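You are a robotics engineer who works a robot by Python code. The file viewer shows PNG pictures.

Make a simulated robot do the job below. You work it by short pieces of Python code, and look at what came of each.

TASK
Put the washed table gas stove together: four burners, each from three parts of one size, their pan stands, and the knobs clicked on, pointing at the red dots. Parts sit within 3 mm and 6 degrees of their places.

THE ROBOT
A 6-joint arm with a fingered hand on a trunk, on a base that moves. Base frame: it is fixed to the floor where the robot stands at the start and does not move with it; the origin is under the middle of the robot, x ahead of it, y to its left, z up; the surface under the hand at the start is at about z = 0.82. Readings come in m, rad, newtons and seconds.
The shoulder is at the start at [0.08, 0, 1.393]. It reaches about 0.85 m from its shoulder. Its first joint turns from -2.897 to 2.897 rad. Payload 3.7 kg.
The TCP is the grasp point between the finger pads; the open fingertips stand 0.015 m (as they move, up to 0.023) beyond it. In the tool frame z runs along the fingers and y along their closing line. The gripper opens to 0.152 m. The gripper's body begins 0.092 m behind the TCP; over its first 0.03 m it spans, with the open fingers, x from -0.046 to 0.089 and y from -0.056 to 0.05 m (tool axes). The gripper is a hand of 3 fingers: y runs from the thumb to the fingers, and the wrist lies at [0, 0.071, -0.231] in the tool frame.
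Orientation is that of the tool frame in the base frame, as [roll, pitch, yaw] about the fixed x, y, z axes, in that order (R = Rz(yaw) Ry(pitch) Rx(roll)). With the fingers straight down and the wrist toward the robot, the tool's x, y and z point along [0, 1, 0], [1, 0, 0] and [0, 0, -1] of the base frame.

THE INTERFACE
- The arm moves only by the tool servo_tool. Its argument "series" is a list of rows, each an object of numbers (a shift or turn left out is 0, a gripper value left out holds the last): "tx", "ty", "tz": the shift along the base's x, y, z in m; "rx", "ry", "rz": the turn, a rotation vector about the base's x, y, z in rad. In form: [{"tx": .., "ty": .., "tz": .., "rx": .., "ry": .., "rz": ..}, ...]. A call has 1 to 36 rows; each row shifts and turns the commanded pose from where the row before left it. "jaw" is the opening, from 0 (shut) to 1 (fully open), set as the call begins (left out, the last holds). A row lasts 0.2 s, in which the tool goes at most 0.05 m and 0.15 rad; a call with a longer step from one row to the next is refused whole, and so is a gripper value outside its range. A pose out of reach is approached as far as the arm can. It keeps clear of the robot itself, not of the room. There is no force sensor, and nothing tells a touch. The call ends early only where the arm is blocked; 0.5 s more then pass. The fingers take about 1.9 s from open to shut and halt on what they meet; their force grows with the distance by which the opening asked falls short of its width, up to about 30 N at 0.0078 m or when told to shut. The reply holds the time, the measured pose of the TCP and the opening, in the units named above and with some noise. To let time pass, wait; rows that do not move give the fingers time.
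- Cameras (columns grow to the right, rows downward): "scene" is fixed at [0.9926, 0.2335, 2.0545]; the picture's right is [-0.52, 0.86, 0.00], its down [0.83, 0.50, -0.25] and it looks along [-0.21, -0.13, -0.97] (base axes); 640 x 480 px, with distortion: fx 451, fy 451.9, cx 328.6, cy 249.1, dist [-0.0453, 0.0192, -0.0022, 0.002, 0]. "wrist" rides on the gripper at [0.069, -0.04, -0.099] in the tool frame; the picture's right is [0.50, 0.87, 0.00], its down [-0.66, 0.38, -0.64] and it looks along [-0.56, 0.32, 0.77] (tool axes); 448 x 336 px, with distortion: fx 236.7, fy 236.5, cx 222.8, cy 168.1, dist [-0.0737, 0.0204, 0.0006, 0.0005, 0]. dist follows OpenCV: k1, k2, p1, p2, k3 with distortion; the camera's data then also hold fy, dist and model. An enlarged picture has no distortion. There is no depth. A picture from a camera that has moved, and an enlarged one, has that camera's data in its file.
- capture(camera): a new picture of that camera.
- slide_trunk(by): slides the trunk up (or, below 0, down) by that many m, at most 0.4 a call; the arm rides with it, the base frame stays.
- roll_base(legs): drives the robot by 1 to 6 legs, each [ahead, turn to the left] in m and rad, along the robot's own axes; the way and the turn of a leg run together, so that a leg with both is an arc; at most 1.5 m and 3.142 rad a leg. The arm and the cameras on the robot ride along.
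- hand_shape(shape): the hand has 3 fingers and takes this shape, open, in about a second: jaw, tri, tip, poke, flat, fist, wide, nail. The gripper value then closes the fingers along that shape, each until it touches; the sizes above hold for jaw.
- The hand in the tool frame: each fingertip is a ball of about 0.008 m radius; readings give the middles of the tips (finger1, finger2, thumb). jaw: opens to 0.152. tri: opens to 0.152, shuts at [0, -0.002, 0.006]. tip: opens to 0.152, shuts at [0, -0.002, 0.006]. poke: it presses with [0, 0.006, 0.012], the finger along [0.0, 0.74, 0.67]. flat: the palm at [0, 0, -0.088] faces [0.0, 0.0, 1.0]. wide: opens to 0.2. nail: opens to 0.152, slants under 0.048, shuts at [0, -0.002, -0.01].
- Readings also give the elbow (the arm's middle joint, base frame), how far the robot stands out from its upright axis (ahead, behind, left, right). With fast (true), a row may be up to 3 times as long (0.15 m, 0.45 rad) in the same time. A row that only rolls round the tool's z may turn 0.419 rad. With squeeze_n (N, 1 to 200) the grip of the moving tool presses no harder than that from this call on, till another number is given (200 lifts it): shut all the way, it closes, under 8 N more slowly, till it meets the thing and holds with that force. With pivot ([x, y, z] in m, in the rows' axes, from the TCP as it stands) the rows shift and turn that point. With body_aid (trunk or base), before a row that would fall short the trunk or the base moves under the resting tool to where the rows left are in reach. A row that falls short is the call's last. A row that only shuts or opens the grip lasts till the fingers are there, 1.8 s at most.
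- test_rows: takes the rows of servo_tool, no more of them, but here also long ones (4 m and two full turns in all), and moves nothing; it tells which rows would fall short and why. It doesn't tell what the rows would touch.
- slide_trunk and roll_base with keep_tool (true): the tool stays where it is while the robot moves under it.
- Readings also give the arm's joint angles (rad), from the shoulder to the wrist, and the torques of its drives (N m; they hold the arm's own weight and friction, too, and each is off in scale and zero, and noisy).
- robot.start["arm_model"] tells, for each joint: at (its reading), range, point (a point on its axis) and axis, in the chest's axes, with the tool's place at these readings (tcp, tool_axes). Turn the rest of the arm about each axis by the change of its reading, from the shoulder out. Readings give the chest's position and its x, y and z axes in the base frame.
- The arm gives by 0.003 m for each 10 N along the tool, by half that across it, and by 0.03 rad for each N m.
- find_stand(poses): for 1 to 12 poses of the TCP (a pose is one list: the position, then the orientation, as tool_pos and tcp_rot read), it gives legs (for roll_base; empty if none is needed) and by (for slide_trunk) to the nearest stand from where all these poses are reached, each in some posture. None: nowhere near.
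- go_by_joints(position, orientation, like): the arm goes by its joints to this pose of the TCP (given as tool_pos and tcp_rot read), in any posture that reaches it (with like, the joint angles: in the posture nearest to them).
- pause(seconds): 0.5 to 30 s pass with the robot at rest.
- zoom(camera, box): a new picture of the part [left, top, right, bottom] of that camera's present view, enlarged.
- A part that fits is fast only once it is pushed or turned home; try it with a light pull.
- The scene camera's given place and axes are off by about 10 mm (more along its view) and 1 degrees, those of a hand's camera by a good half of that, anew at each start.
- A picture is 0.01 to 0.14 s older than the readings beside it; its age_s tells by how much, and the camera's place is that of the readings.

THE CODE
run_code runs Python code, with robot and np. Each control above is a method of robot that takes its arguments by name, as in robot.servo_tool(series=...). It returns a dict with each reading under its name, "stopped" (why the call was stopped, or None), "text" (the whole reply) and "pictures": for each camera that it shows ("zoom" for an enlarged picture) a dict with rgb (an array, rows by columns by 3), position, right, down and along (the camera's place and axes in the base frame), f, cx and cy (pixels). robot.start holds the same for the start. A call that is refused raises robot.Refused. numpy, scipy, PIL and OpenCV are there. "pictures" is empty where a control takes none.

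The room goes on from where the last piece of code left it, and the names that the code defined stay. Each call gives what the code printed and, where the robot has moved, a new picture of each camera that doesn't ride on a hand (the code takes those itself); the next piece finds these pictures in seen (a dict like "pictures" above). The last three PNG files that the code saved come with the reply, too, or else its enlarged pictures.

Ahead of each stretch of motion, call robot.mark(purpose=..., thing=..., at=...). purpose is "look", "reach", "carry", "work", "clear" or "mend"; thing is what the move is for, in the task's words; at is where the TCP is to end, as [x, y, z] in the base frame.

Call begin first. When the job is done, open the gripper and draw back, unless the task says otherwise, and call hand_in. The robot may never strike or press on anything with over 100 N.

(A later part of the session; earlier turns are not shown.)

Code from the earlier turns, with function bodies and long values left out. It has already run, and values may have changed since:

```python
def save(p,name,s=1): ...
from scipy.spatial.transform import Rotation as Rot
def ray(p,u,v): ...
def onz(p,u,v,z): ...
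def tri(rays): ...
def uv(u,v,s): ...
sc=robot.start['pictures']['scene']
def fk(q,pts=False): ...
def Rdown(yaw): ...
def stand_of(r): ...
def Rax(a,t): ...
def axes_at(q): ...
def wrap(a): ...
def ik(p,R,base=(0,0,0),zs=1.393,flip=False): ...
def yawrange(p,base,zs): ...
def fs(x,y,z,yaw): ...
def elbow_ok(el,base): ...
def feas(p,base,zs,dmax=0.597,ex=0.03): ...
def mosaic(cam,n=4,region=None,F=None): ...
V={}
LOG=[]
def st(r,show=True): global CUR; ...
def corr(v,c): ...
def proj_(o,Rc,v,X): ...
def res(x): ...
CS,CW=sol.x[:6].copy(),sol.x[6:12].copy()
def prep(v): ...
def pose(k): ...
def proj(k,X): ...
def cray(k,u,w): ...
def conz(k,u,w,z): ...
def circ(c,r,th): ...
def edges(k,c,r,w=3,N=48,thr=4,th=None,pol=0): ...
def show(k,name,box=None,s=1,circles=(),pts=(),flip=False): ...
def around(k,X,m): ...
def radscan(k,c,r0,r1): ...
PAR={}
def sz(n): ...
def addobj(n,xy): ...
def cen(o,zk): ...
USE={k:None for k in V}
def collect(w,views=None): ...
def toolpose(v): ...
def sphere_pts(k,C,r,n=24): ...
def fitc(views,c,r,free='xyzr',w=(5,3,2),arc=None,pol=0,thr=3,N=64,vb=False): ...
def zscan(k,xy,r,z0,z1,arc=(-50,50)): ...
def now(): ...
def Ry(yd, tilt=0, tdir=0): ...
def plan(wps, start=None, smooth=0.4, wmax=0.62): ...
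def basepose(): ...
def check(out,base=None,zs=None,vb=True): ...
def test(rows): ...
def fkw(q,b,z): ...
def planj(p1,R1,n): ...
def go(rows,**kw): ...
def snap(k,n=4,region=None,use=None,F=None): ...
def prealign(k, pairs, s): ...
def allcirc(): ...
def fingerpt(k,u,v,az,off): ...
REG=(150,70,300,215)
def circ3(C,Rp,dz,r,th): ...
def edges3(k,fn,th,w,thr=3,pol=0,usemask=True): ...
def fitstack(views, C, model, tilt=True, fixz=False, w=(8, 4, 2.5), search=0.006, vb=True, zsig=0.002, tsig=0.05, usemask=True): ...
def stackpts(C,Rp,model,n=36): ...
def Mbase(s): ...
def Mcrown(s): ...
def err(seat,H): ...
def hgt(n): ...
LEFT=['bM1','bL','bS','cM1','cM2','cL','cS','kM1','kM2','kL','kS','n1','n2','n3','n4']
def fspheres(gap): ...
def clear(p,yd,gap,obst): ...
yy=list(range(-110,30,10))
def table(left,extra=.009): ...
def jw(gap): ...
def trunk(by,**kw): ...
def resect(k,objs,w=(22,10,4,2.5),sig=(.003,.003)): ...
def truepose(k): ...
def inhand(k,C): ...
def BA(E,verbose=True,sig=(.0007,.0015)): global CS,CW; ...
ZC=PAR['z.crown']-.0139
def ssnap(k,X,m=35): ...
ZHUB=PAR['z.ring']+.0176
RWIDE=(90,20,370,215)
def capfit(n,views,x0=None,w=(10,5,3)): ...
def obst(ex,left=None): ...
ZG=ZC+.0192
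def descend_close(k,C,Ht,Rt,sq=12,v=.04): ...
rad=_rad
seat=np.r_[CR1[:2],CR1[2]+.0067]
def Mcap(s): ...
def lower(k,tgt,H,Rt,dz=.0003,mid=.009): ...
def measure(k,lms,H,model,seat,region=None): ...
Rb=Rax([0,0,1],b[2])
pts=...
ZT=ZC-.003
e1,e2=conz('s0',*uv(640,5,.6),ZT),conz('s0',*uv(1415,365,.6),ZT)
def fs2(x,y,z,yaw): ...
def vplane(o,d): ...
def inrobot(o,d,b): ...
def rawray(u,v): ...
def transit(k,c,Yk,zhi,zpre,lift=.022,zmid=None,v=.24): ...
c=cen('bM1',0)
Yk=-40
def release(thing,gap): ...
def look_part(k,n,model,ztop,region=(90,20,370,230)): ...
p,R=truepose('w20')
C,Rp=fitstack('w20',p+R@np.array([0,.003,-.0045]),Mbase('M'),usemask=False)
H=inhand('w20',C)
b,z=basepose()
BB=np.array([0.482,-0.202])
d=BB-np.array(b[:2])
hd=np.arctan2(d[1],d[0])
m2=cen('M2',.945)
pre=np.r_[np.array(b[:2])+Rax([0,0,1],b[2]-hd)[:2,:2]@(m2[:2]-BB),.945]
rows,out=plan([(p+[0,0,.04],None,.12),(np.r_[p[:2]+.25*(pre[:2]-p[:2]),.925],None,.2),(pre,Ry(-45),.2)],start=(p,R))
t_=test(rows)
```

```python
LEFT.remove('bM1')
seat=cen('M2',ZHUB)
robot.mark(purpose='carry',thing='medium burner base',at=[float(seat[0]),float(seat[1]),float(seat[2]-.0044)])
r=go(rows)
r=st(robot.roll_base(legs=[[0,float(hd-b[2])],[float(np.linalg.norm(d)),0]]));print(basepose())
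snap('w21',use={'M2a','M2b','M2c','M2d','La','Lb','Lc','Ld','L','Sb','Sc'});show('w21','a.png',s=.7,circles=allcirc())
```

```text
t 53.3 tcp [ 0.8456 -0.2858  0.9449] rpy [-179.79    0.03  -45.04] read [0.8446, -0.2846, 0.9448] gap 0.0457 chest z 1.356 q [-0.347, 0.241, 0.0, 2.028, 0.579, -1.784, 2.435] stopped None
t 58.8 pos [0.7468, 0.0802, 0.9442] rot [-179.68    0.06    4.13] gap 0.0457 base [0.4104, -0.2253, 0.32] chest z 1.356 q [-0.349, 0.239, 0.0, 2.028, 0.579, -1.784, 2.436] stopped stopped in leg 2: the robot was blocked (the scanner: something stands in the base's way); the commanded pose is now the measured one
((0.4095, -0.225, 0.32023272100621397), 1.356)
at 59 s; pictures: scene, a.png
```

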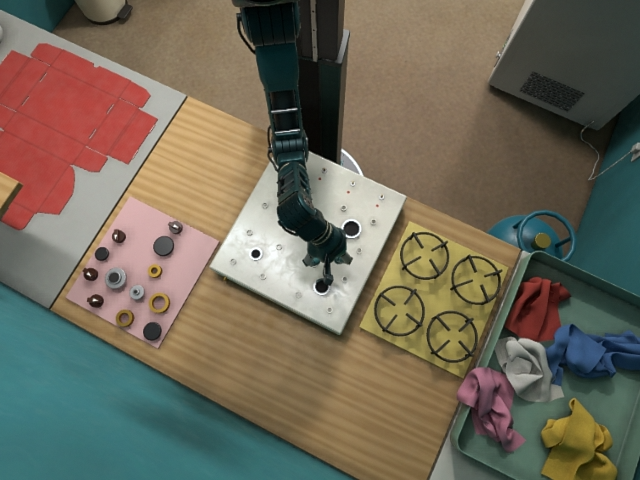

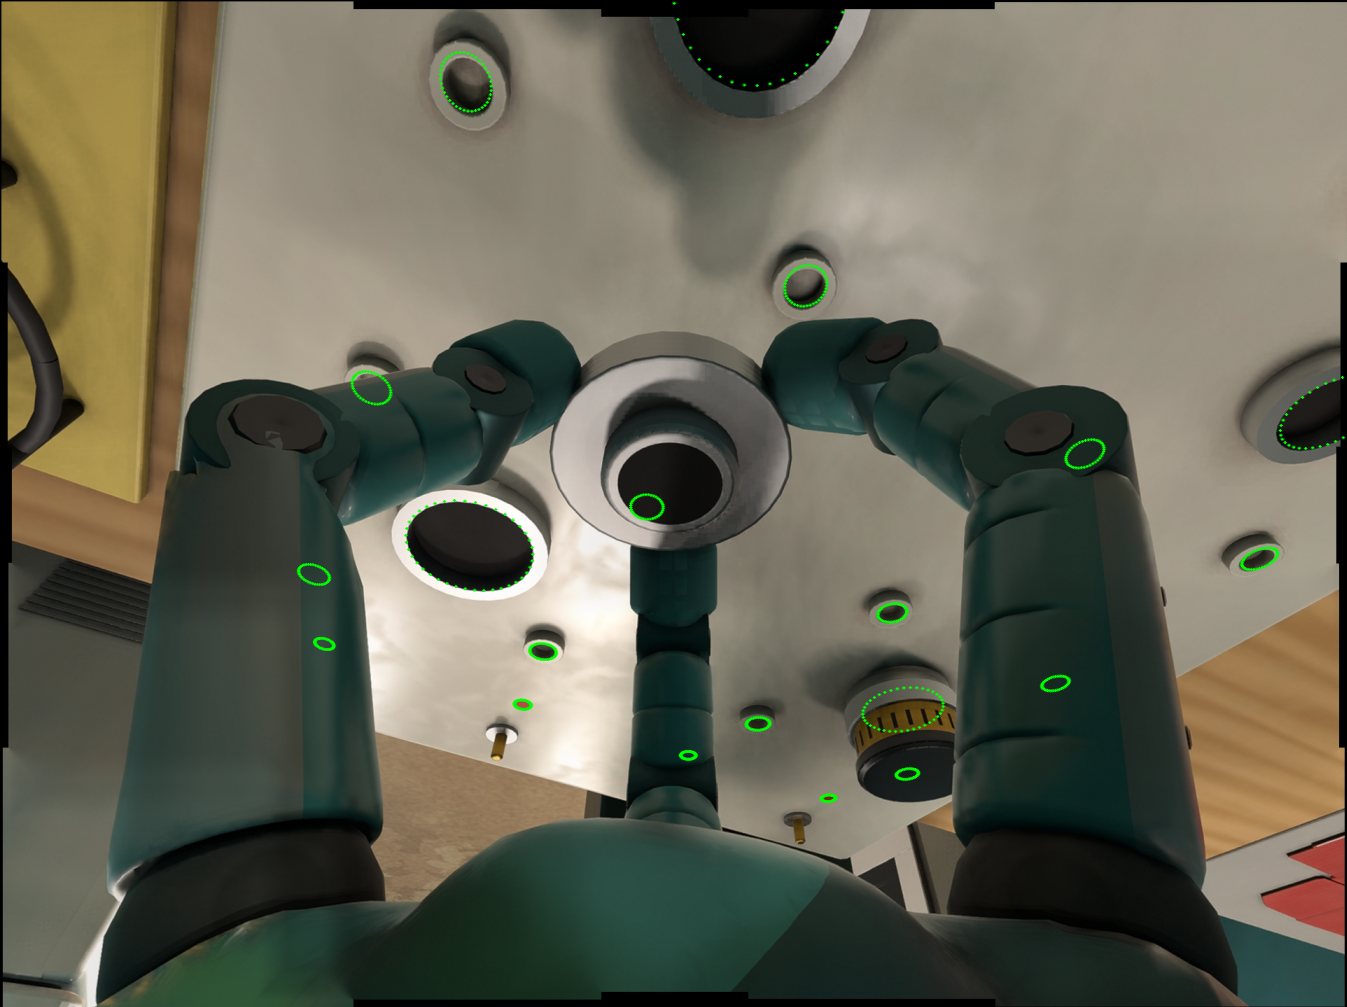

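```python
print(CUR['text'])
print([(L_['t'],L_['stands out']) for L_ in LOG[::4]])
b,z=basepose();Rb=Rax([0,0,1],b[2])
def fs2(x,y,z,yaw):
    r=robot.find_stand(poses=[[x,y,z,np.pi,0,np.radians(yaw)]]);s=stand_of(r)
    print((round(x,3),round(y,3),z,yaw),None if s is None else (np.array(b[:2])+Rb[:2,:2]@s[:2],s[:2],round(b[2]+s[2],2),s[3]))
for y in (.3,.1,-.1,-.25,-.41):
    for x in (1.08,1.12,1.16,1.20): fs2(x,y,.86,-70 if y<0 else -50)
```

```text
t: 58.8
tool_pos: [0.7468, 0.0802, 0.9442]
tcp_rot: [-3.136, 0.001, 0.072]
finger_gap: 0.0457
shape: jaw
fingertips: [[0.0261, 0.0147, 0.0063], [-0.0263, 0.014, 0.0056], [-0.0002, -0.0313, 0.0061]]
joint angles: [-0.349, 0.239, 0.0, 2.028, 0.579, -1.784, 2.436]
joint torques: [0.49, 10.79, 0.78, 5.13, 0.57, 0.48, 0.05]
elbow: [0.5755, -0.1291, 1.0365]
trunk travel left (down, up): [-0.717, 0.123]
robot x, y, heading: [0.4104, -0.2253, 0.32]
stands out: [0.52, 0.268, 0.304, 0.304]
chest position: [0.4095, -0.225, 1.356]
chest axes: [[0.9492, 0.3148, -0.0001], [-0.3148, 0.9492, -0.0001], [0.0001, 0.0001, 1.0]]
stopped in leg 2: the robot was blocked (the scanner: something stands in the base's way); the commanded pose is now the measured one
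[(2.1, [0.603, 0.268, 0.468, 0.304]), (10.4, [0.552, 0.268, 0.333, 0.304]), (17.5, [0.268, 0.268, 0.334, 0.304]), (25.0, [0.725, 0.268, 0.304, 0.304]), (31.6, [0.268, 0.268, 0.333, 0.304]), (38.1, [0.612, 0.268, 0.371, 0.304]), (45.2, [0.268, 0.268, 0.329, 0.304]), (53.3, [0.521, 0.268, 0.304, 0.304])]
(1.08, 0.3, 0.86, -50) (array([0.4338, 0.1782]), array([0.15 , 0.375]), 0.32, -0.2)
(1.12, 0.3, 0.86, -50) (array([0.4338, 0.1782]), array([0.15 , 0.375]), 0.32, -0.2)
(1.16, 0.3, 0.86, -50) None
(1.2, 0.3, 0.86, -50) None
(1.08, 0.1, 0.86, -50) (array([ 0.4571, -0.1302]), array([0.075, 0.075]), 0.32, -0.2)
(1.12, 0.1, 0.86, -50) (array([ 0.4571, -0.1302]), array([0.075, 0.075]), 0.32, -0.2)
(1.16, 0.1, 0.86, -50) None
(1.2, 0.1, 0.86, -50) None
(1.08, -0.1, 0.86, -70) (array([ 0.4571, -0.1302]), array([0.075, 0.075]), 0.32, -0.2)
(1.12, -0.1, 0.86, -70) (array([ 0.4571, -0.1302]), array([0.075, 0.075]), 0.32, -0.2)
(1.16, -0.1, 0.86, -70) (array([ 0.4571, -0.1302]), array([0.075, 0.075]), 0.32, -0.2)
(1.2, -0.1, 0.86, -70) None
(1.08, -0.25, 0.86, -70) (array([ 0.4571, -0.1302]), array([0.075, 0.075]), 0.32, -0.2)
(1.12, -0.25, 0.86, -70) (array([ 0.4571, -0.1302]), array([0.075, 0.075]), 0.32, -0.2)
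(1.16, -0.25, 0.86, -70) None
(1.2, -0.25, 0.86, -70) None
(1.08, -0.41, 0.86, -70) (array([ 0.4095, -0.225 ]), array([0., 0.]), 0.06, -0.2)
(1.12, -0.41, 0.86, -70) None
(1.16, -0.41, 0.86, -70) None
(1.2, -0.41, 0.86, -70) None
at 59 s; pictures: scene
```

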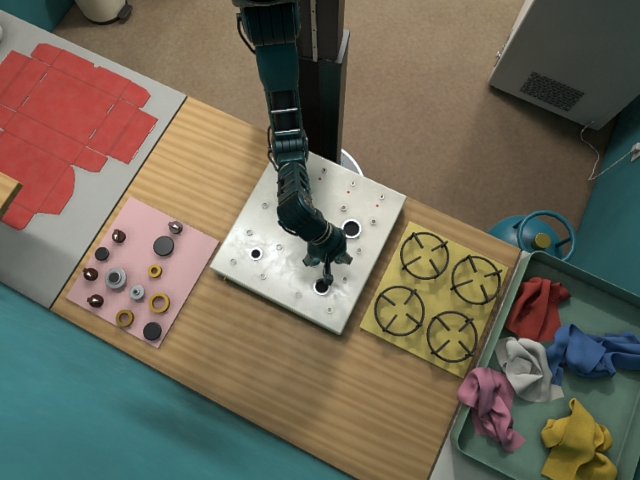

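```python
USE['w21']={'M2a','M2b','M2','La','L','d3','M1c','M1b','Sa','S','d1'}
resect('w21',USE['w21'],w=(10,4,2.5),sig=(.001,.002))
for k,u in (('w12',{'M1a','M1c','M1d','d2'}),('w17',{'M1a','M1c','M1d','d2'})): USE[k]=u
UV=[k for k in USE if USE[k] is None or len(USE[k])]
old=dict(PAR);E=collect(2.5,UV);SD=BA(E)
print({n:((cen(n,0)-np.array([old[n+'.x'],old[n+'.y'],0]))[:2]*1000).round(1) for n in('M1','M2','L','S','bL','cM2')})
ZC=PAR['z.crown']-.0139;ZG=ZC+.0192;ZHUB=PAR['z.ring']+.0176
for n in('M1','M2','L','S'): print(n,cen(n,0)[:2],np.mean([cen(n+c,0) for c in 'abcd'],0)[:2],[round(np.linalg.norm(cen(n+c,0)-cen(n,0))*1000,1) for c in 'abcd'],[round(np.degrees(np.arctan2(*(cen(n+c,0)-cen(n,0))[1::-1]))%90,1) for c in 'abcd'])
p,R=truepose('w21');C,Rp=fitstack('w21',p+R@H,Mbase('M'),usemask=False);H=inhand('w21',C);print(H)
seat=cen('M2',ZHUB);Rt=Ry(2);tp=seat-Rt@H
rows,out=plan([(np.r_[tp[:2]+[-.015,-.005],.935],Rt,.15),(tp+[0,0,.016],None,.08)],start=(p,R));check(out)
r=go(rows)
LMS={b_:{b_+c for c in 'abcd'} for b_ in('M1','M2','L','S')}
snap('w22',region=RWIDE,use=set());show('w22','a.png',s=1,circles=allcirc())
```

```text
resect w21 world shift mm [0.9  0.49 0.66] rot mrad [ 0.79 -0.3   0.56] n 462 mad 0.16
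cost 123.45280037477498 n 119
scene [-0.0024 -0.0102 -0.0109  0.0024  0.003  -0.0003] [0.0016 0.0016 0.0013 0.0012 0.0012 0.001 ]
wrist [ 0.0014  0.0028 -0.0081 -0.0101 -0.0089 -0.0036] [0.0005 0.0004 0.0004 0.0006 0.0009 0.001 ] in tool [ 0.0033 -0.0004 -0.008 ]
w0 [-0.3096  0.1843 -0.1398  1.1155 -0.4257  0.4171]
w1 [-0.5781  0.1222  0.1147 -0.3798  0.5945  0.1906]
w12 [ 0.4729 -0.5294 -0.6423 -0.7166 -0.5888  0.3699]
w17 [-0.1548 -0.5726  0.389   0.2128  0.7008 -1.4587]
w2 [ 0.7431  0.0123  0.017  -0.5443  0.4599 -0.6892]
w21 [-0.1789  0.0526 -0.7812  0.6906  0.0988 -0.4059]
w3 [ 0.1217  0.2612 -0.0073 -0.0794  0.6634  0.7752]
w4 [-0.2031  0.4169 -0.6278 -0.1637  0.3262  0.6337]
w6 [ 0.0508  0.1853  0.2623 -0.5479 -1.1161 -0.3592]
w9 [ 0.0552 -0.1378  1.4012  0.189  -0.9095  0.447 ]
{'z.crown': 839.76, 'z.hub': 850.93, 'z.ring': 885.57, 'z.sock': 882.6, 'z.stove': 877.83}
{'M1': array([-0.2,  0.2]), 'M2': array([-0.3,  0.5]), 'L': array([-0.4,  0.3]), 'S': array([-0.2,  0.4]), 'bL': array([0.3, 0.4]), 'cM2': array([0.3, 0.5])}
M1 [ 0.6543 -0.1047] [ 0.6542 -0.1047] [65.0, 65.1, 64.9, 64.9] [49.3, 49.5, 49.5, 49.4]
M2 [0.8183 0.1087] [0.8183 0.1086] [65.1, 65.0, 64.9, 65.0] [49.4, 49.5, 49.5, 49.4]
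L [0.6388 0.0948] [0.6388 0.0948] [65.1, 65.0, 64.9, 65.0] [49.4, 49.5, 49.5, 49.3]
S [ 0.8338 -0.0908] [ 0.8337 -0.0909] [65.1, 65.1, 65.0, 65.0] [49.4, 49.4, 49.4, 49.3]
 fit [0.7465 0.0808 0.9499] tilt deg [-0.27  0.79] n 139 mad 0.22 inl 0.90
[-0.0005  0.0002 -0.0046]
rows 6 unreach [] min margin 0.22 dmax 0.463 elbow zmin 1.034 elbow ahead min 0.190 max dq 0.11 q end [-0.2966  0.3955  0.      1.6585  0.5677 -1.614   2.3079]
t 60.5 tcp [0.8204 0.107  0.9145] rpy [179.7   -0.03   1.97] read [0.8185, 0.1078, 0.913] gap 0.0452 chest z 1.356 q [-0.3, 0.389, 0.0, 1.662, 0.562, -1.609, 2.307] stopped None
at 61 s; pictures: scene, a.png
```

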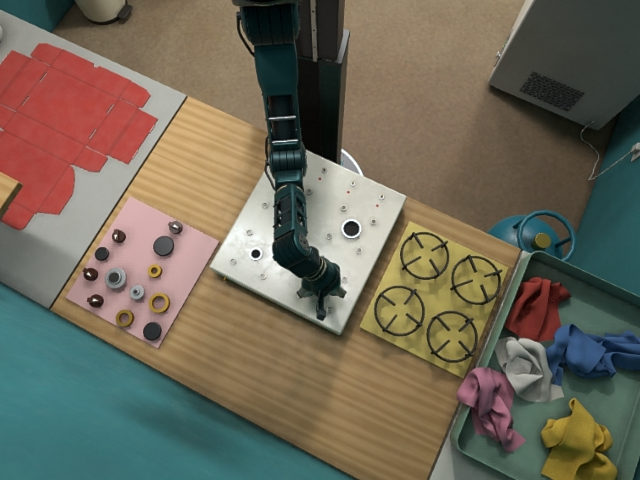

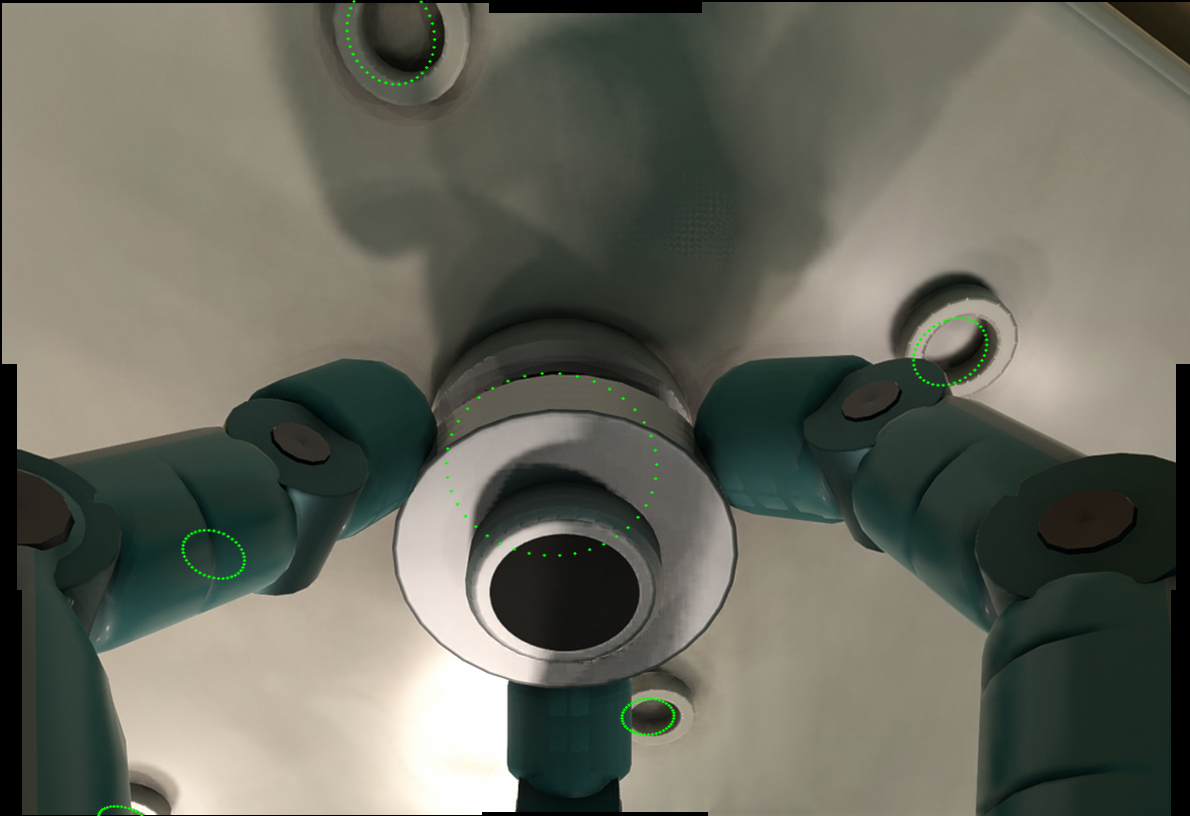

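```python
RWIDE=(85,0,370,220)
resect('w22',{'M2a','M2c','M2d'},w=(18,8,4,2.5),sig=(.001,.002))
p,R=truepose('w22');C,Rp=fitstack('w22',p+R@H,Mbase('M'),usemask=False);H=inhand('w22',C);print(H,(C-seat)*1000)
show('w22','b.png',s=.8,circles=allcirc())
```

```text
resect w22 world shift mm [-1.    0.89 -0.49] rot mrad [ 0.71  0.1  -0.11] n 97 mad 0.31
 fit [0.8188 0.1078 0.9184] tilt deg [-0.22  0.68] n 140 mad 0.15 inl 0.96
[-0.0005  0.0002 -0.0044] [ 0.4899 -0.8834 15.1792]
at 61 s; pictures: b.png
```

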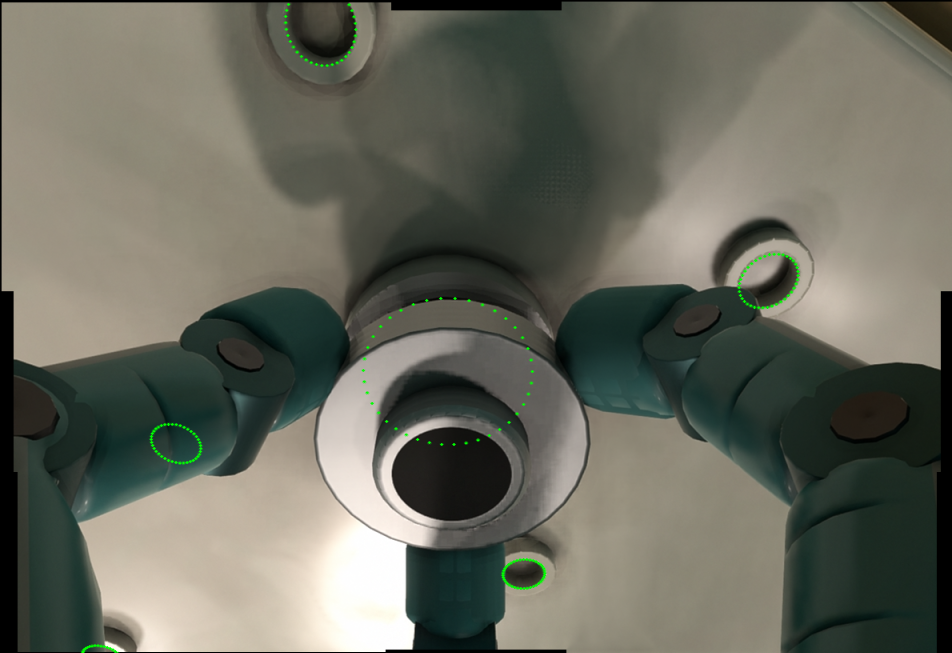

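```python
r=lower('w22',seat,H,Rt)
C,H=measure('w23',{'M2a','M2c','M2d'},H,Mbase('M'),seat)
```

```text
t 61.8 tcp [0.8189 0.1094 0.9007] rpy [-179.67    0.09    1.94] read [0.8183, 0.1088, 0.899] gap 0.045 chest z 1.356 q [-0.298, 0.375, 0.0, 1.625, 0.569, -1.564, 2.281] stopped None
[0.44, 13.06, 0.74, 5.78, 0.66, 0.39, 0.09]
 resect w23 world shift mm [-0.45 -0.01 -0.84] rot mrad [ 0.46 -0.79  0.46] n 127 mad 0.26
 fit [0.8179 0.109  0.9042] tilt deg [0.32 0.51] n 141 mad 0.16 inl 0.93
 in hand [-0.0007  0.0003 -0.0045] part-seat [-0.42  0.38  1.07]
at 62 s; pictures: scene, a.png
```

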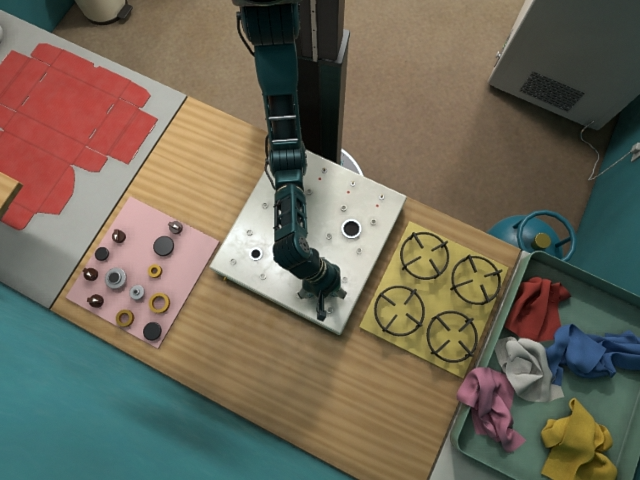

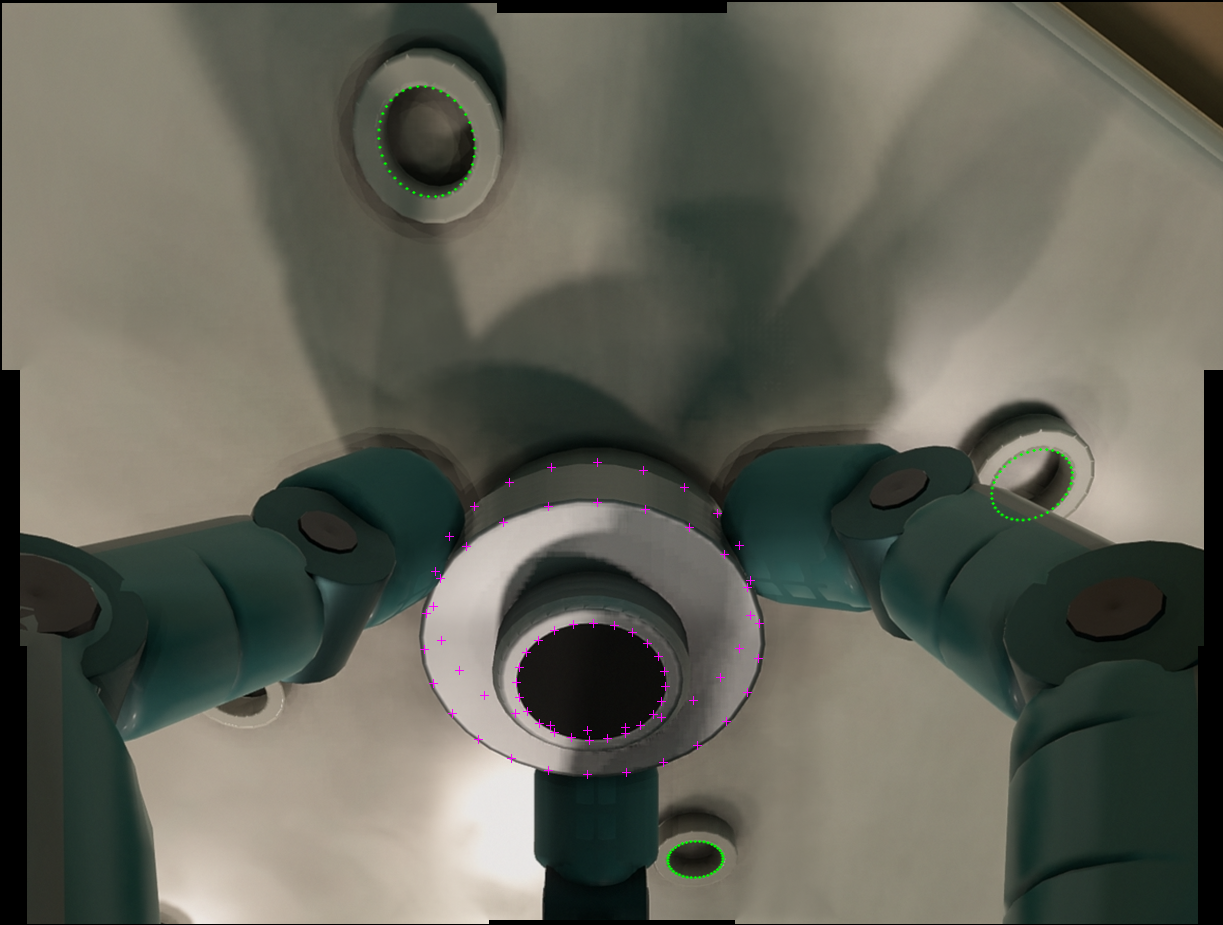

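```python
def table(left,extra=.009,only=None):
    print('    ',*['%4d'%y for y in yy])
    for n in only or left: print('%4s'%n,*['%4d'%round(1000*clear(cen(n,ZG+(.0013 if n[0]=='b' else 0)),y,2*rad(n)+extra,obst(n,left))[0]) for y in yy])
yy=list(range(-105,15,5))
table(LEFT)
base=(0.452,-0.224,0.02)
for zs in (1.18,1.22,1.26,1.3,1.34,1.38):
    print(zs,{n:feas(cen(n,ZG),base,zs,.6) for n in LEFT if feas(cen(n,ZG),base,zs,.6)})
    print('     ',{n:(feas(cen(n,.905),base,zs,.6),feas(cen(n,.942),base,zs,.6)) for n in('L','S','M2')})
```

```text
-105 -100  -95  -90  -85  -80  -75  -70  -65  -60  -55  -50  -45  -40  -35  -30  -25  -20  -15  -10   -5    0    5   10
  bL   -6   -8   -8   -7   -4   -1    3    7    3   -2   -6   -9  -10  -10  -10  -10   -7   -4    1    0   -1   -1   -1   -4
  bS   -2   -2   -1    1    3    1    0   -1   -2   -2   -2   -1    0    1    3    6    5    2    0   -1   -2   -3   -3   -3
 cM2    9   10   12   14   17   19   16   14   12   12   12   12    9    6    4    3    2    2    3    4    6    8    9    9
  cL   14   11    8    5    3    1    0   -2   -4   -6   -6   -6   -5   -4   -1    2    5    9   13   17   18   18   16   15
  cS    5    4    3    3    4    5    7   10   12   15   13   11    8    6    4    2    1    0    0    0    1    1    3    5
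 kM2    5    8   11   14   18   17   14   12   10    9    8    8    9    9    6    4    1    0   -1   -1   -1   -1    1    2
  kL   12   11    8    5    3    1    0    1    2    2   -3   -8  -11  -12  -12  -12  -12  -12  -12  -11   -7   -3    2    7
  kS   -4   -8  -11  -11  -12  -12  -12  -11  -11   -9   -8  -11  -11  -11  -11  -11   -9   -5   -1    3    7    9    5    0
  n1   -7   -8   -9   -9   -9   -9   -8   -7   -5   -3    0    2    5    8   11   13   13   10    8    5    2   -1   -3   -5
  n2    1    1    1    2    3    5    7    9   12   15   18   22   25   28   25   22   19   16   13   10    7    5    3    2
  n3   -3   -4   -4   -3   -2   -1    1    4    6    4    1   -1   -2   -3   -2   -1   -2   -2   -2   -2    0    0   -1   -2
  n4   -2   -3   -2    0    2    5    9   10    7    4    2    1    0   -1   -1    0    0    2    4    6    7    4    1   -1
1.18 {'bL': (-80, -20), 'bS': (-50, 0), 'cM2': (-85, -60), 'cL': (-25, -5), 'kM2': (-80, -35), 'kS': (-85, -25), 'n3': (-100, -70)}
      {'L': (None, None), 'S': (None, None), 'M2': (None, None)}
1.22 {'bL': (-95, -25), 'bS': (-85, -5), 'cM2': (-85, -70), 'cL': (-60, 15), 'kM2': (-80, -40), 'kS': (-105, -35), 'n2': (-55, -30), 'n3': (-100, -75)}
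      {'L': (None, None), 'S': (None, None), 'M2': (None, None)}
1.26 {'bL': (-95, -35), 'bS': (-90, -15), 'cL': (-80, 5), 'cS': (-55, -10), 'kM2': (-80, -55), 'kS': (-105, -45), 'n2': (-105, -20), 'n3': (-100, -95)}
      {'L': (None, None), 'S': (None, None), 'M2': (None, (-10, 0))}
1.3 {'bL': (-95, -50), 'bS': (-90, -25), 'cL': (-80, -5), 'cS': (-90, 0), 'kM2': (-80, -75), 'kL': (-75, -20), 'kS': (-105, -55), 'n2': (-105, -5)}
      {'L': (None, None), 'S': (None, None), 'M2': ((-25, 30), (-25, 20))}
1.34 {'bL': (-95, -65), 'bS': (-90, -40), 'cL': (-85, -20), 'cS': (-90, 20), 'kL': (-95, -10), 'kS': (-105, -70), 'n1': (-95, -25), 'n2': (-105, -20)}
      {'L': ((-5, 45), (-5, 35)), 'S': ((-50, 0), (-50, -15)), 'M2': ((-25, 40), (-25, 30))}
1.38 {'bS': (-90, -60), 'cL': (-85, -40), 'cS': (-90, 0), 'kL': (-95, 5), 'kS': (-105, -100), 'n1': (-100, -10), 'n2': (-110, -35)}
      {'L': ((-5, 60), (-5, 50)), 'S': ((-55, 10), (-50, 0)), 'M2': ((-30, 50), (-25, 40))}
at 62 s; pictures: none, as the robot has not moved
```

```python
release('medium burner base',.057)
p,R=now()
rows,out=plan([(p+[0,0,.03],None,.1),(p+[.04,.0,.065],Ry(-14),.18)],start=(p,R));check(out)
c=cen('cM2',0);robot.mark(purpose='reach',thing='medium burner ring',at=[float(c[0]),float(c[1]),float(ZG)])
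r=go(rows)
b,z=basepose()
r=st(robot.roll_base(legs=[[0,float(0.03-b[2])],[.043,0]]));print(basepose(),r['t'])
```

```text
t 63.0 tcp [0.8189 0.1094 0.9006] rpy [-179.66    0.1     1.95] read [0.8182, 0.1088, 0.899] gap 0.0571 chest z 1.356 q [-0.298, 0.375, 0.0, 1.625, 0.569, -1.562, 2.281] stopped None
rows 6 unreach [] min margin 0.37 dmax 0.470 elbow zmin 1.052 elbow ahead min 0.233 max dq 0.09 q end [-0.274   0.5057  0.      1.6773  0.445  -1.6199  2.5619]
t 64.7 tcp [0.8581 0.1094 0.9659] rpy [-179.95    0.03  -13.96] read [0.8566, 0.1095, 0.963] gap 0.0572 chest z 1.356 q [-0.278, 0.497, 0.0, 1.682, 0.443, -1.614, 2.564] stopped None
t 67.0 pos [0.98, -0.0304, 0.9614] rot [179.97   0.17 -30.54] gap 0.0572 base [0.4552, -0.2269, 0.031] chest z 1.3569 q [-0.278, 0.496, 0.0, 1.686, 0.443, -1.616, 2.564] stopped None
((0.4577, -0.2239, 0.0315053298242113), 1.3569) 67.0
at 67 s; pictures: scene
```

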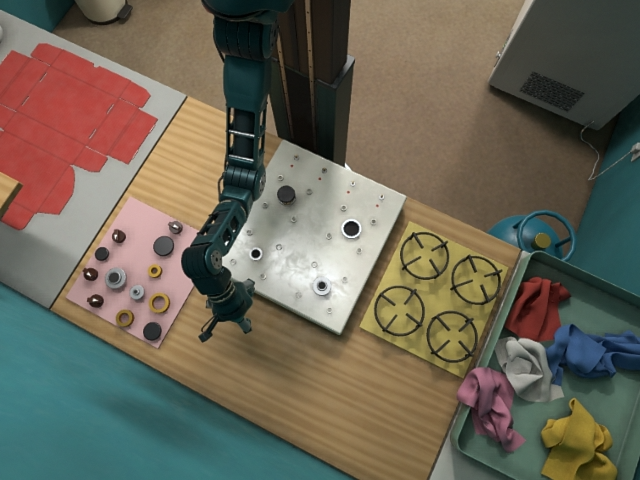

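```python
ssnap('s4',cen('M2',.9))
B2,_=fitstack('s4',cen('M2',ZHUB),Mbase('M')[:2],tilt=False,fixz=True,w=(4,2.5),search=.002,usemask=False);print('base - ring',(B2-cen('M2',ZHUB))*1000)
for k in('w3','w4','w9','w10','w14'):
    if k not in USE or not USE[k]: print(k,'no resection')
show('w4','a.png',around('w4',cen('n1',ZC+.015),.035),4,flip=True)
show('w3','b.png',around('w3',cen('n1',ZC+.015),.035),4.5,flip=True)
show('s0','c.png',around('s0',cen('n1',ZC+.015),.035),7)
print(around('w4',cen('n1',ZC+.015),.035),around('w3',cen('n1',ZC+.015),.035),around('s0',cen('n1',ZC+.015),.035))
```

```text
fit [0.8179 0.1091 0.9032] tilt deg [0. 0.] n 128 mad 0.08 inl 0.90
base - ring [-0.4596  0.4698 -0.    ]
w10 no resection
w14 no resection
[1082.7507268054994, 754.6088091613852, 1444.668359974248, 1116.5264423301337] [1072.0812472225775, 629.9382988288992, 1338.755351026342, 896.6124026326636] [565.2877979918787, 433.8160705608947, 688.2611358673162, 556.7894084363321]
at 67 s; pictures: a.png, b.png, c.png
```

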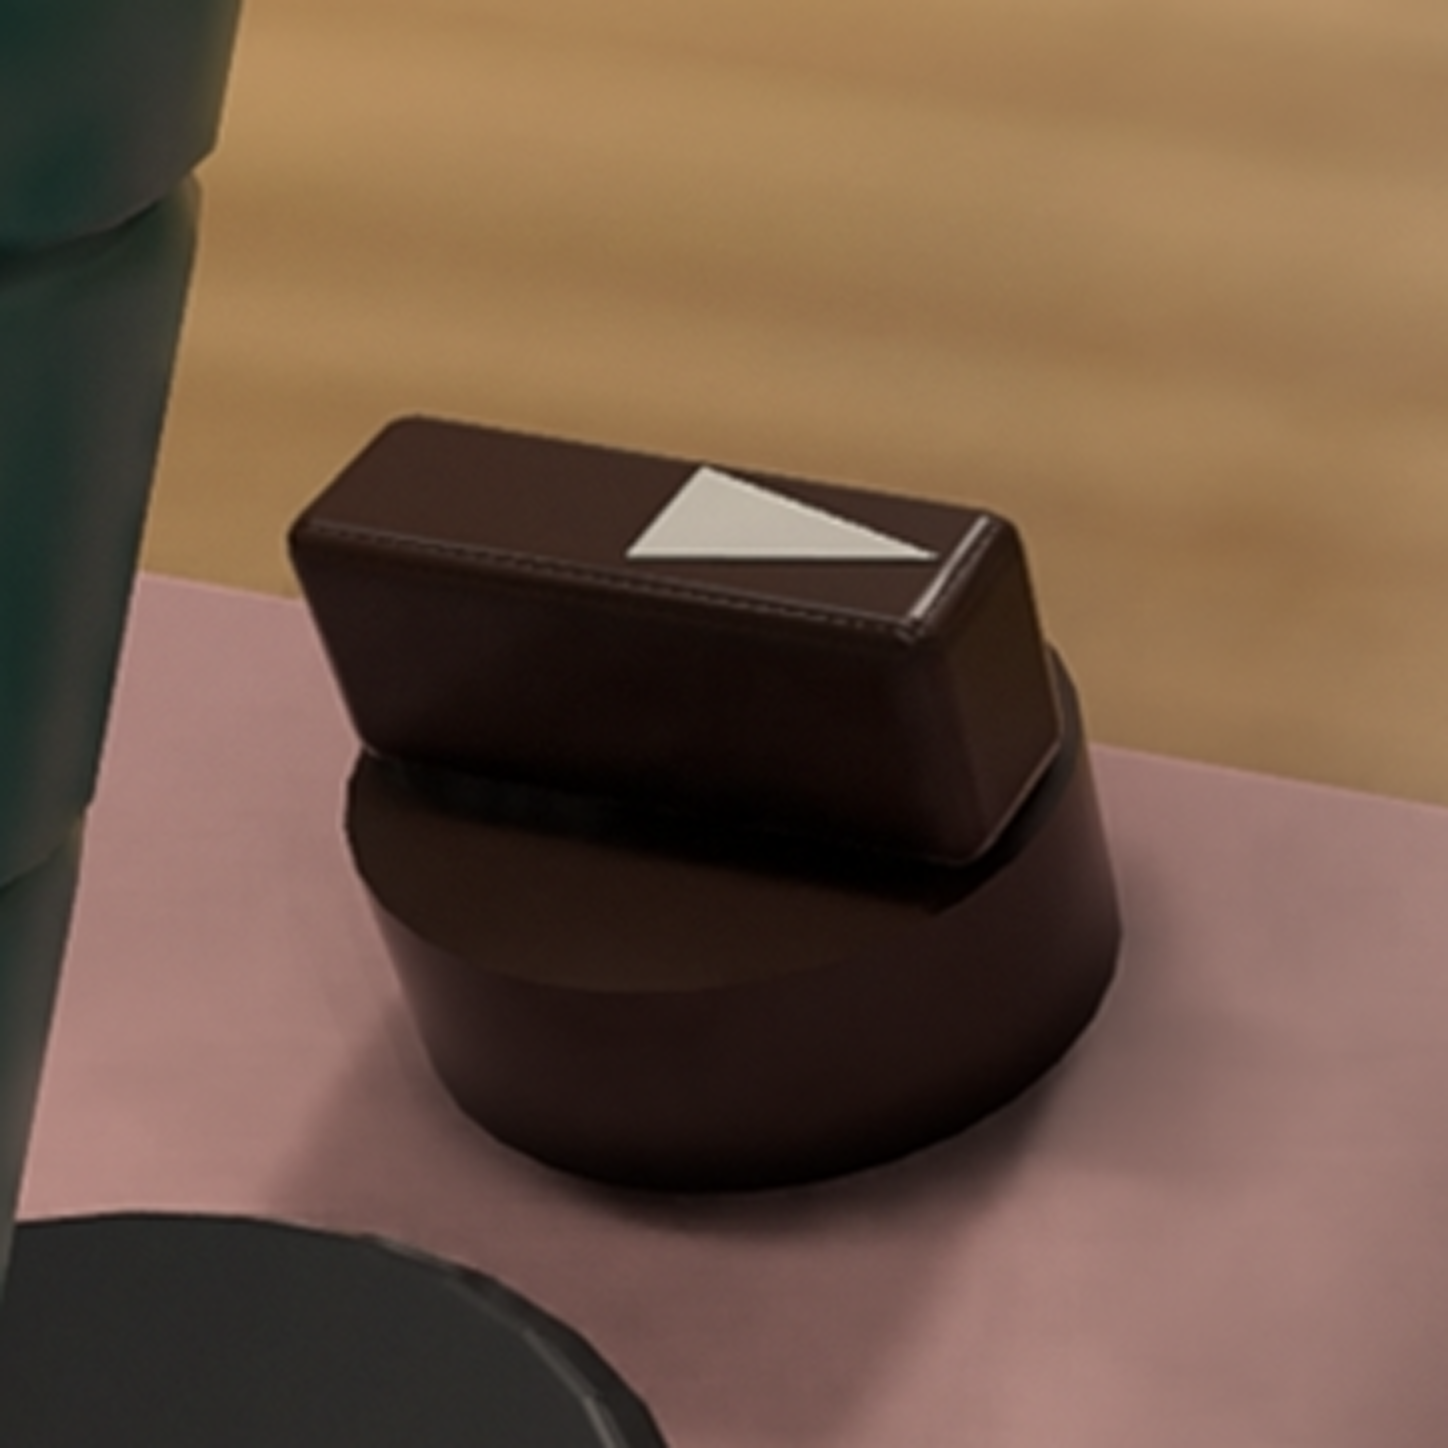

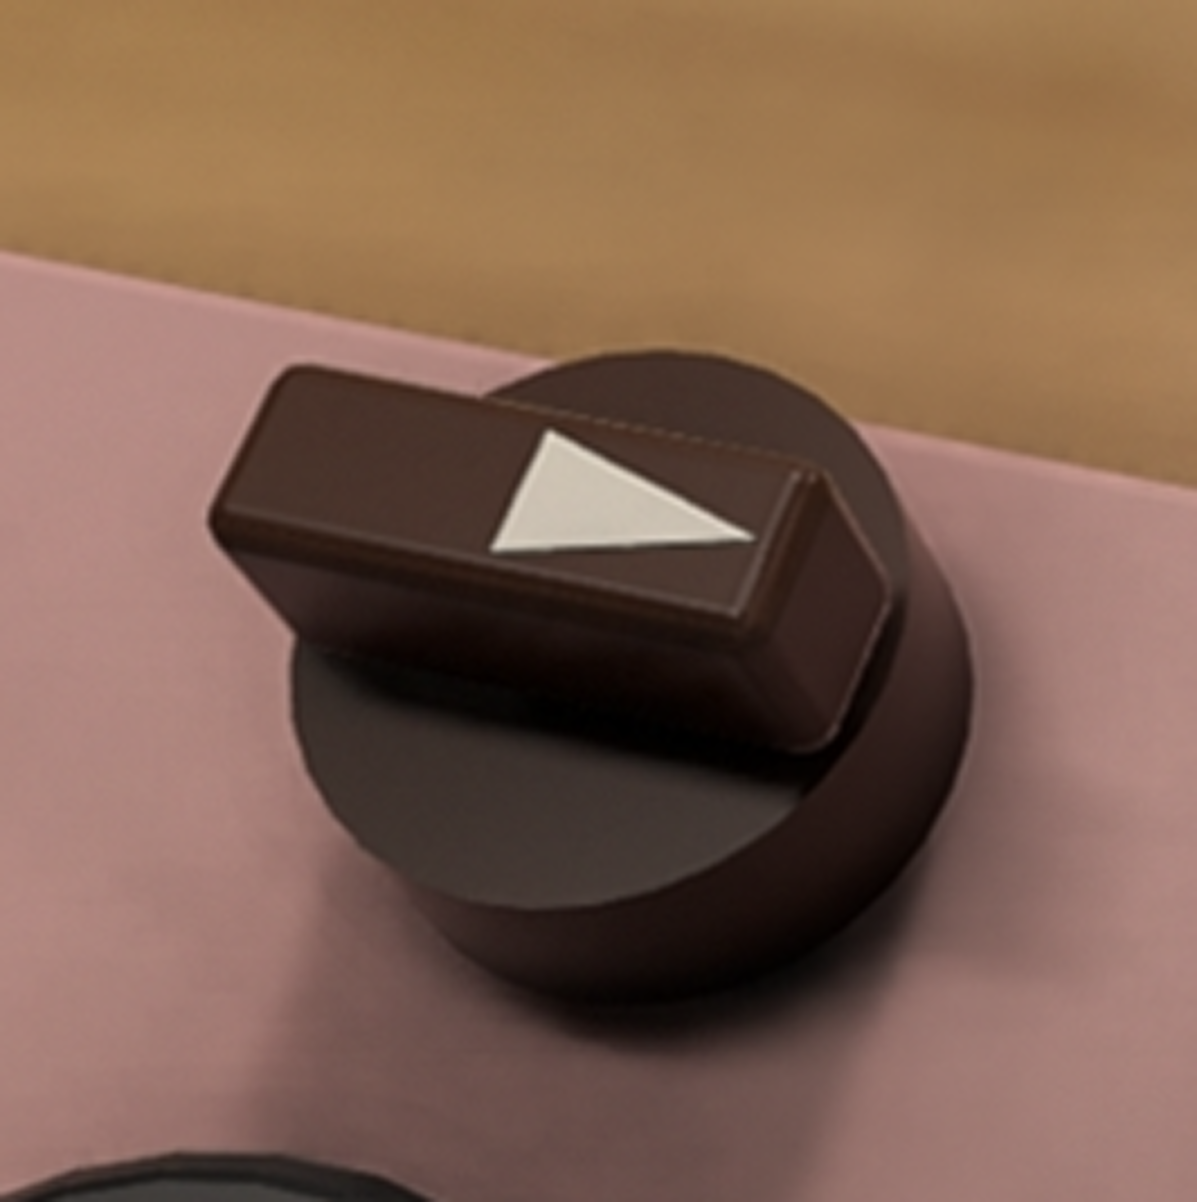

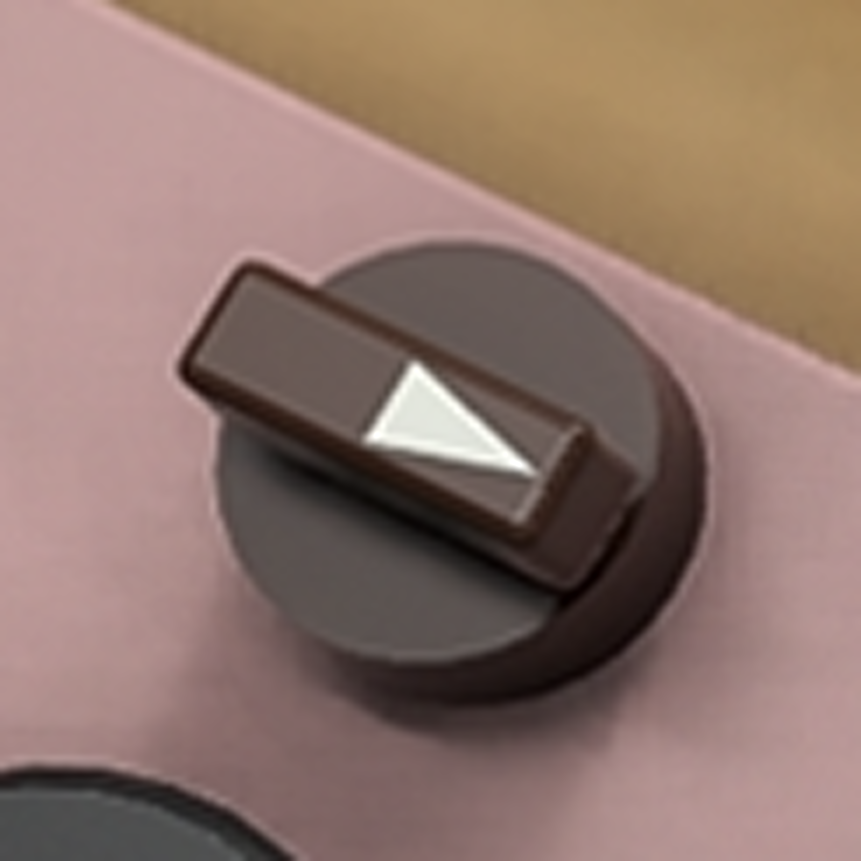

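```python
def px(k,box,s,u,v,flip):
    x0,y0,x1,y1=[int(a) for a in box];w_=(x1-x0)*s;h_=(y1-y0)*s
    if flip: u=w_-1-u;v=h_-1-v
    return x0+(u+.5)/s-.5,y0+(v+.5)/s-.5
bx={'w4':([1082.75,754.6,1444.67,1116.5],4,True),'w3':([1072.08,629.9,1338.76,896.6],4.5,True),'s0':([565.29,433.8,688.26,556.8],7,False)}
cor={'tip':dict(w4=(942,556),w3=(759,540),s0=(543,476)),'b1':dict(w4=(703,464),w3=(549,429),s0=(415,359)),'b2':dict(w4=(625,557),w3=(491,551),s0=(363,441))}
A={}
for n,o in cor.items():
    A[n],e=tri([cray(k,*px(k,*bx[k][:2],*q,bx[k][2])) for k,q in o.items()]);print(n,A[n],A[n][2]-ZC,np.round(np.array(e)*1000,2))
ft=fitc(['w3','w4','s0'],cen('n1',ZC+.0135),.0185,'xyzr',w=(10,6,3,2),arc=(-100,100),vb=True,thr=1.5);print('skirt top',ft,ft[2]-ZC)
fb=fitc(['w3','w4'],np.r_[ft[:2],ZC],ft[3],'zr',w=(6,3,2),arc=(-70,70),vb=True,thr=1.5);print('skirt bottom',fb,fb[2]-ZC)
m=(A['b1']+A['b2'])/2;d=A['tip']-m;az=np.arctan2(d[1],d[0]);print('az',np.degrees(az),'base mid rel',Rax([0,0,1],-az)@(m-ft[:3]),'tip rel',Rax([0,0,1],-az)@(A['tip']-ft[:3]),'width',np.linalg.norm(A['b1']-A['b2']))
zt=np.mean([a[2] for a in A.values()])
for q in[(292,364),(208,522),(815,468),(750,640)]: print(Rax([0,0,1],-az)@(conz('w3',*px('w3',*bx['w3'][:2],*q,True),zt-.0007)-ft[:3]))
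show('w3','b.png',bx['w3'][0],4.5,flip=True,circles=[(ft[:3],ft[3]),(fb[:3],fb[3])])
```

```text
tip [ 0.8803 -0.3306  0.8532] 0.027344821101524364 [0.1  0.11 0.15]
b1 [ 0.8775 -0.3451  0.8532] 0.027338581873191603 [0.07 0.09 0.05]
b2 [ 0.8852 -0.3446  0.8531] 0.027200746093634764 [0.02 0.07 0.08]
n 167 mad 0.13 inl 0.97
skirt top [ 0.8816 -0.3458  0.8389  0.0179] 0.013068602698605658
n 122 mad 0.16 inl 1.0
skirt bottom [ 0.8816 -0.3458  0.826   0.018 ] 0.0001480860951375007
az 94.38145661012042 base mid rel [0.0009 0.0002 0.0142] tip rel [0.0152 0.0002 0.0143] width 0.007724144921539477
[-0.0157  0.0051  0.0135]
[-0.0159 -0.0053  0.0135]
[0.0161 0.0052 0.0135]
[ 0.0167 -0.0053  0.0135]
at 67 s; pictures: b.png
```

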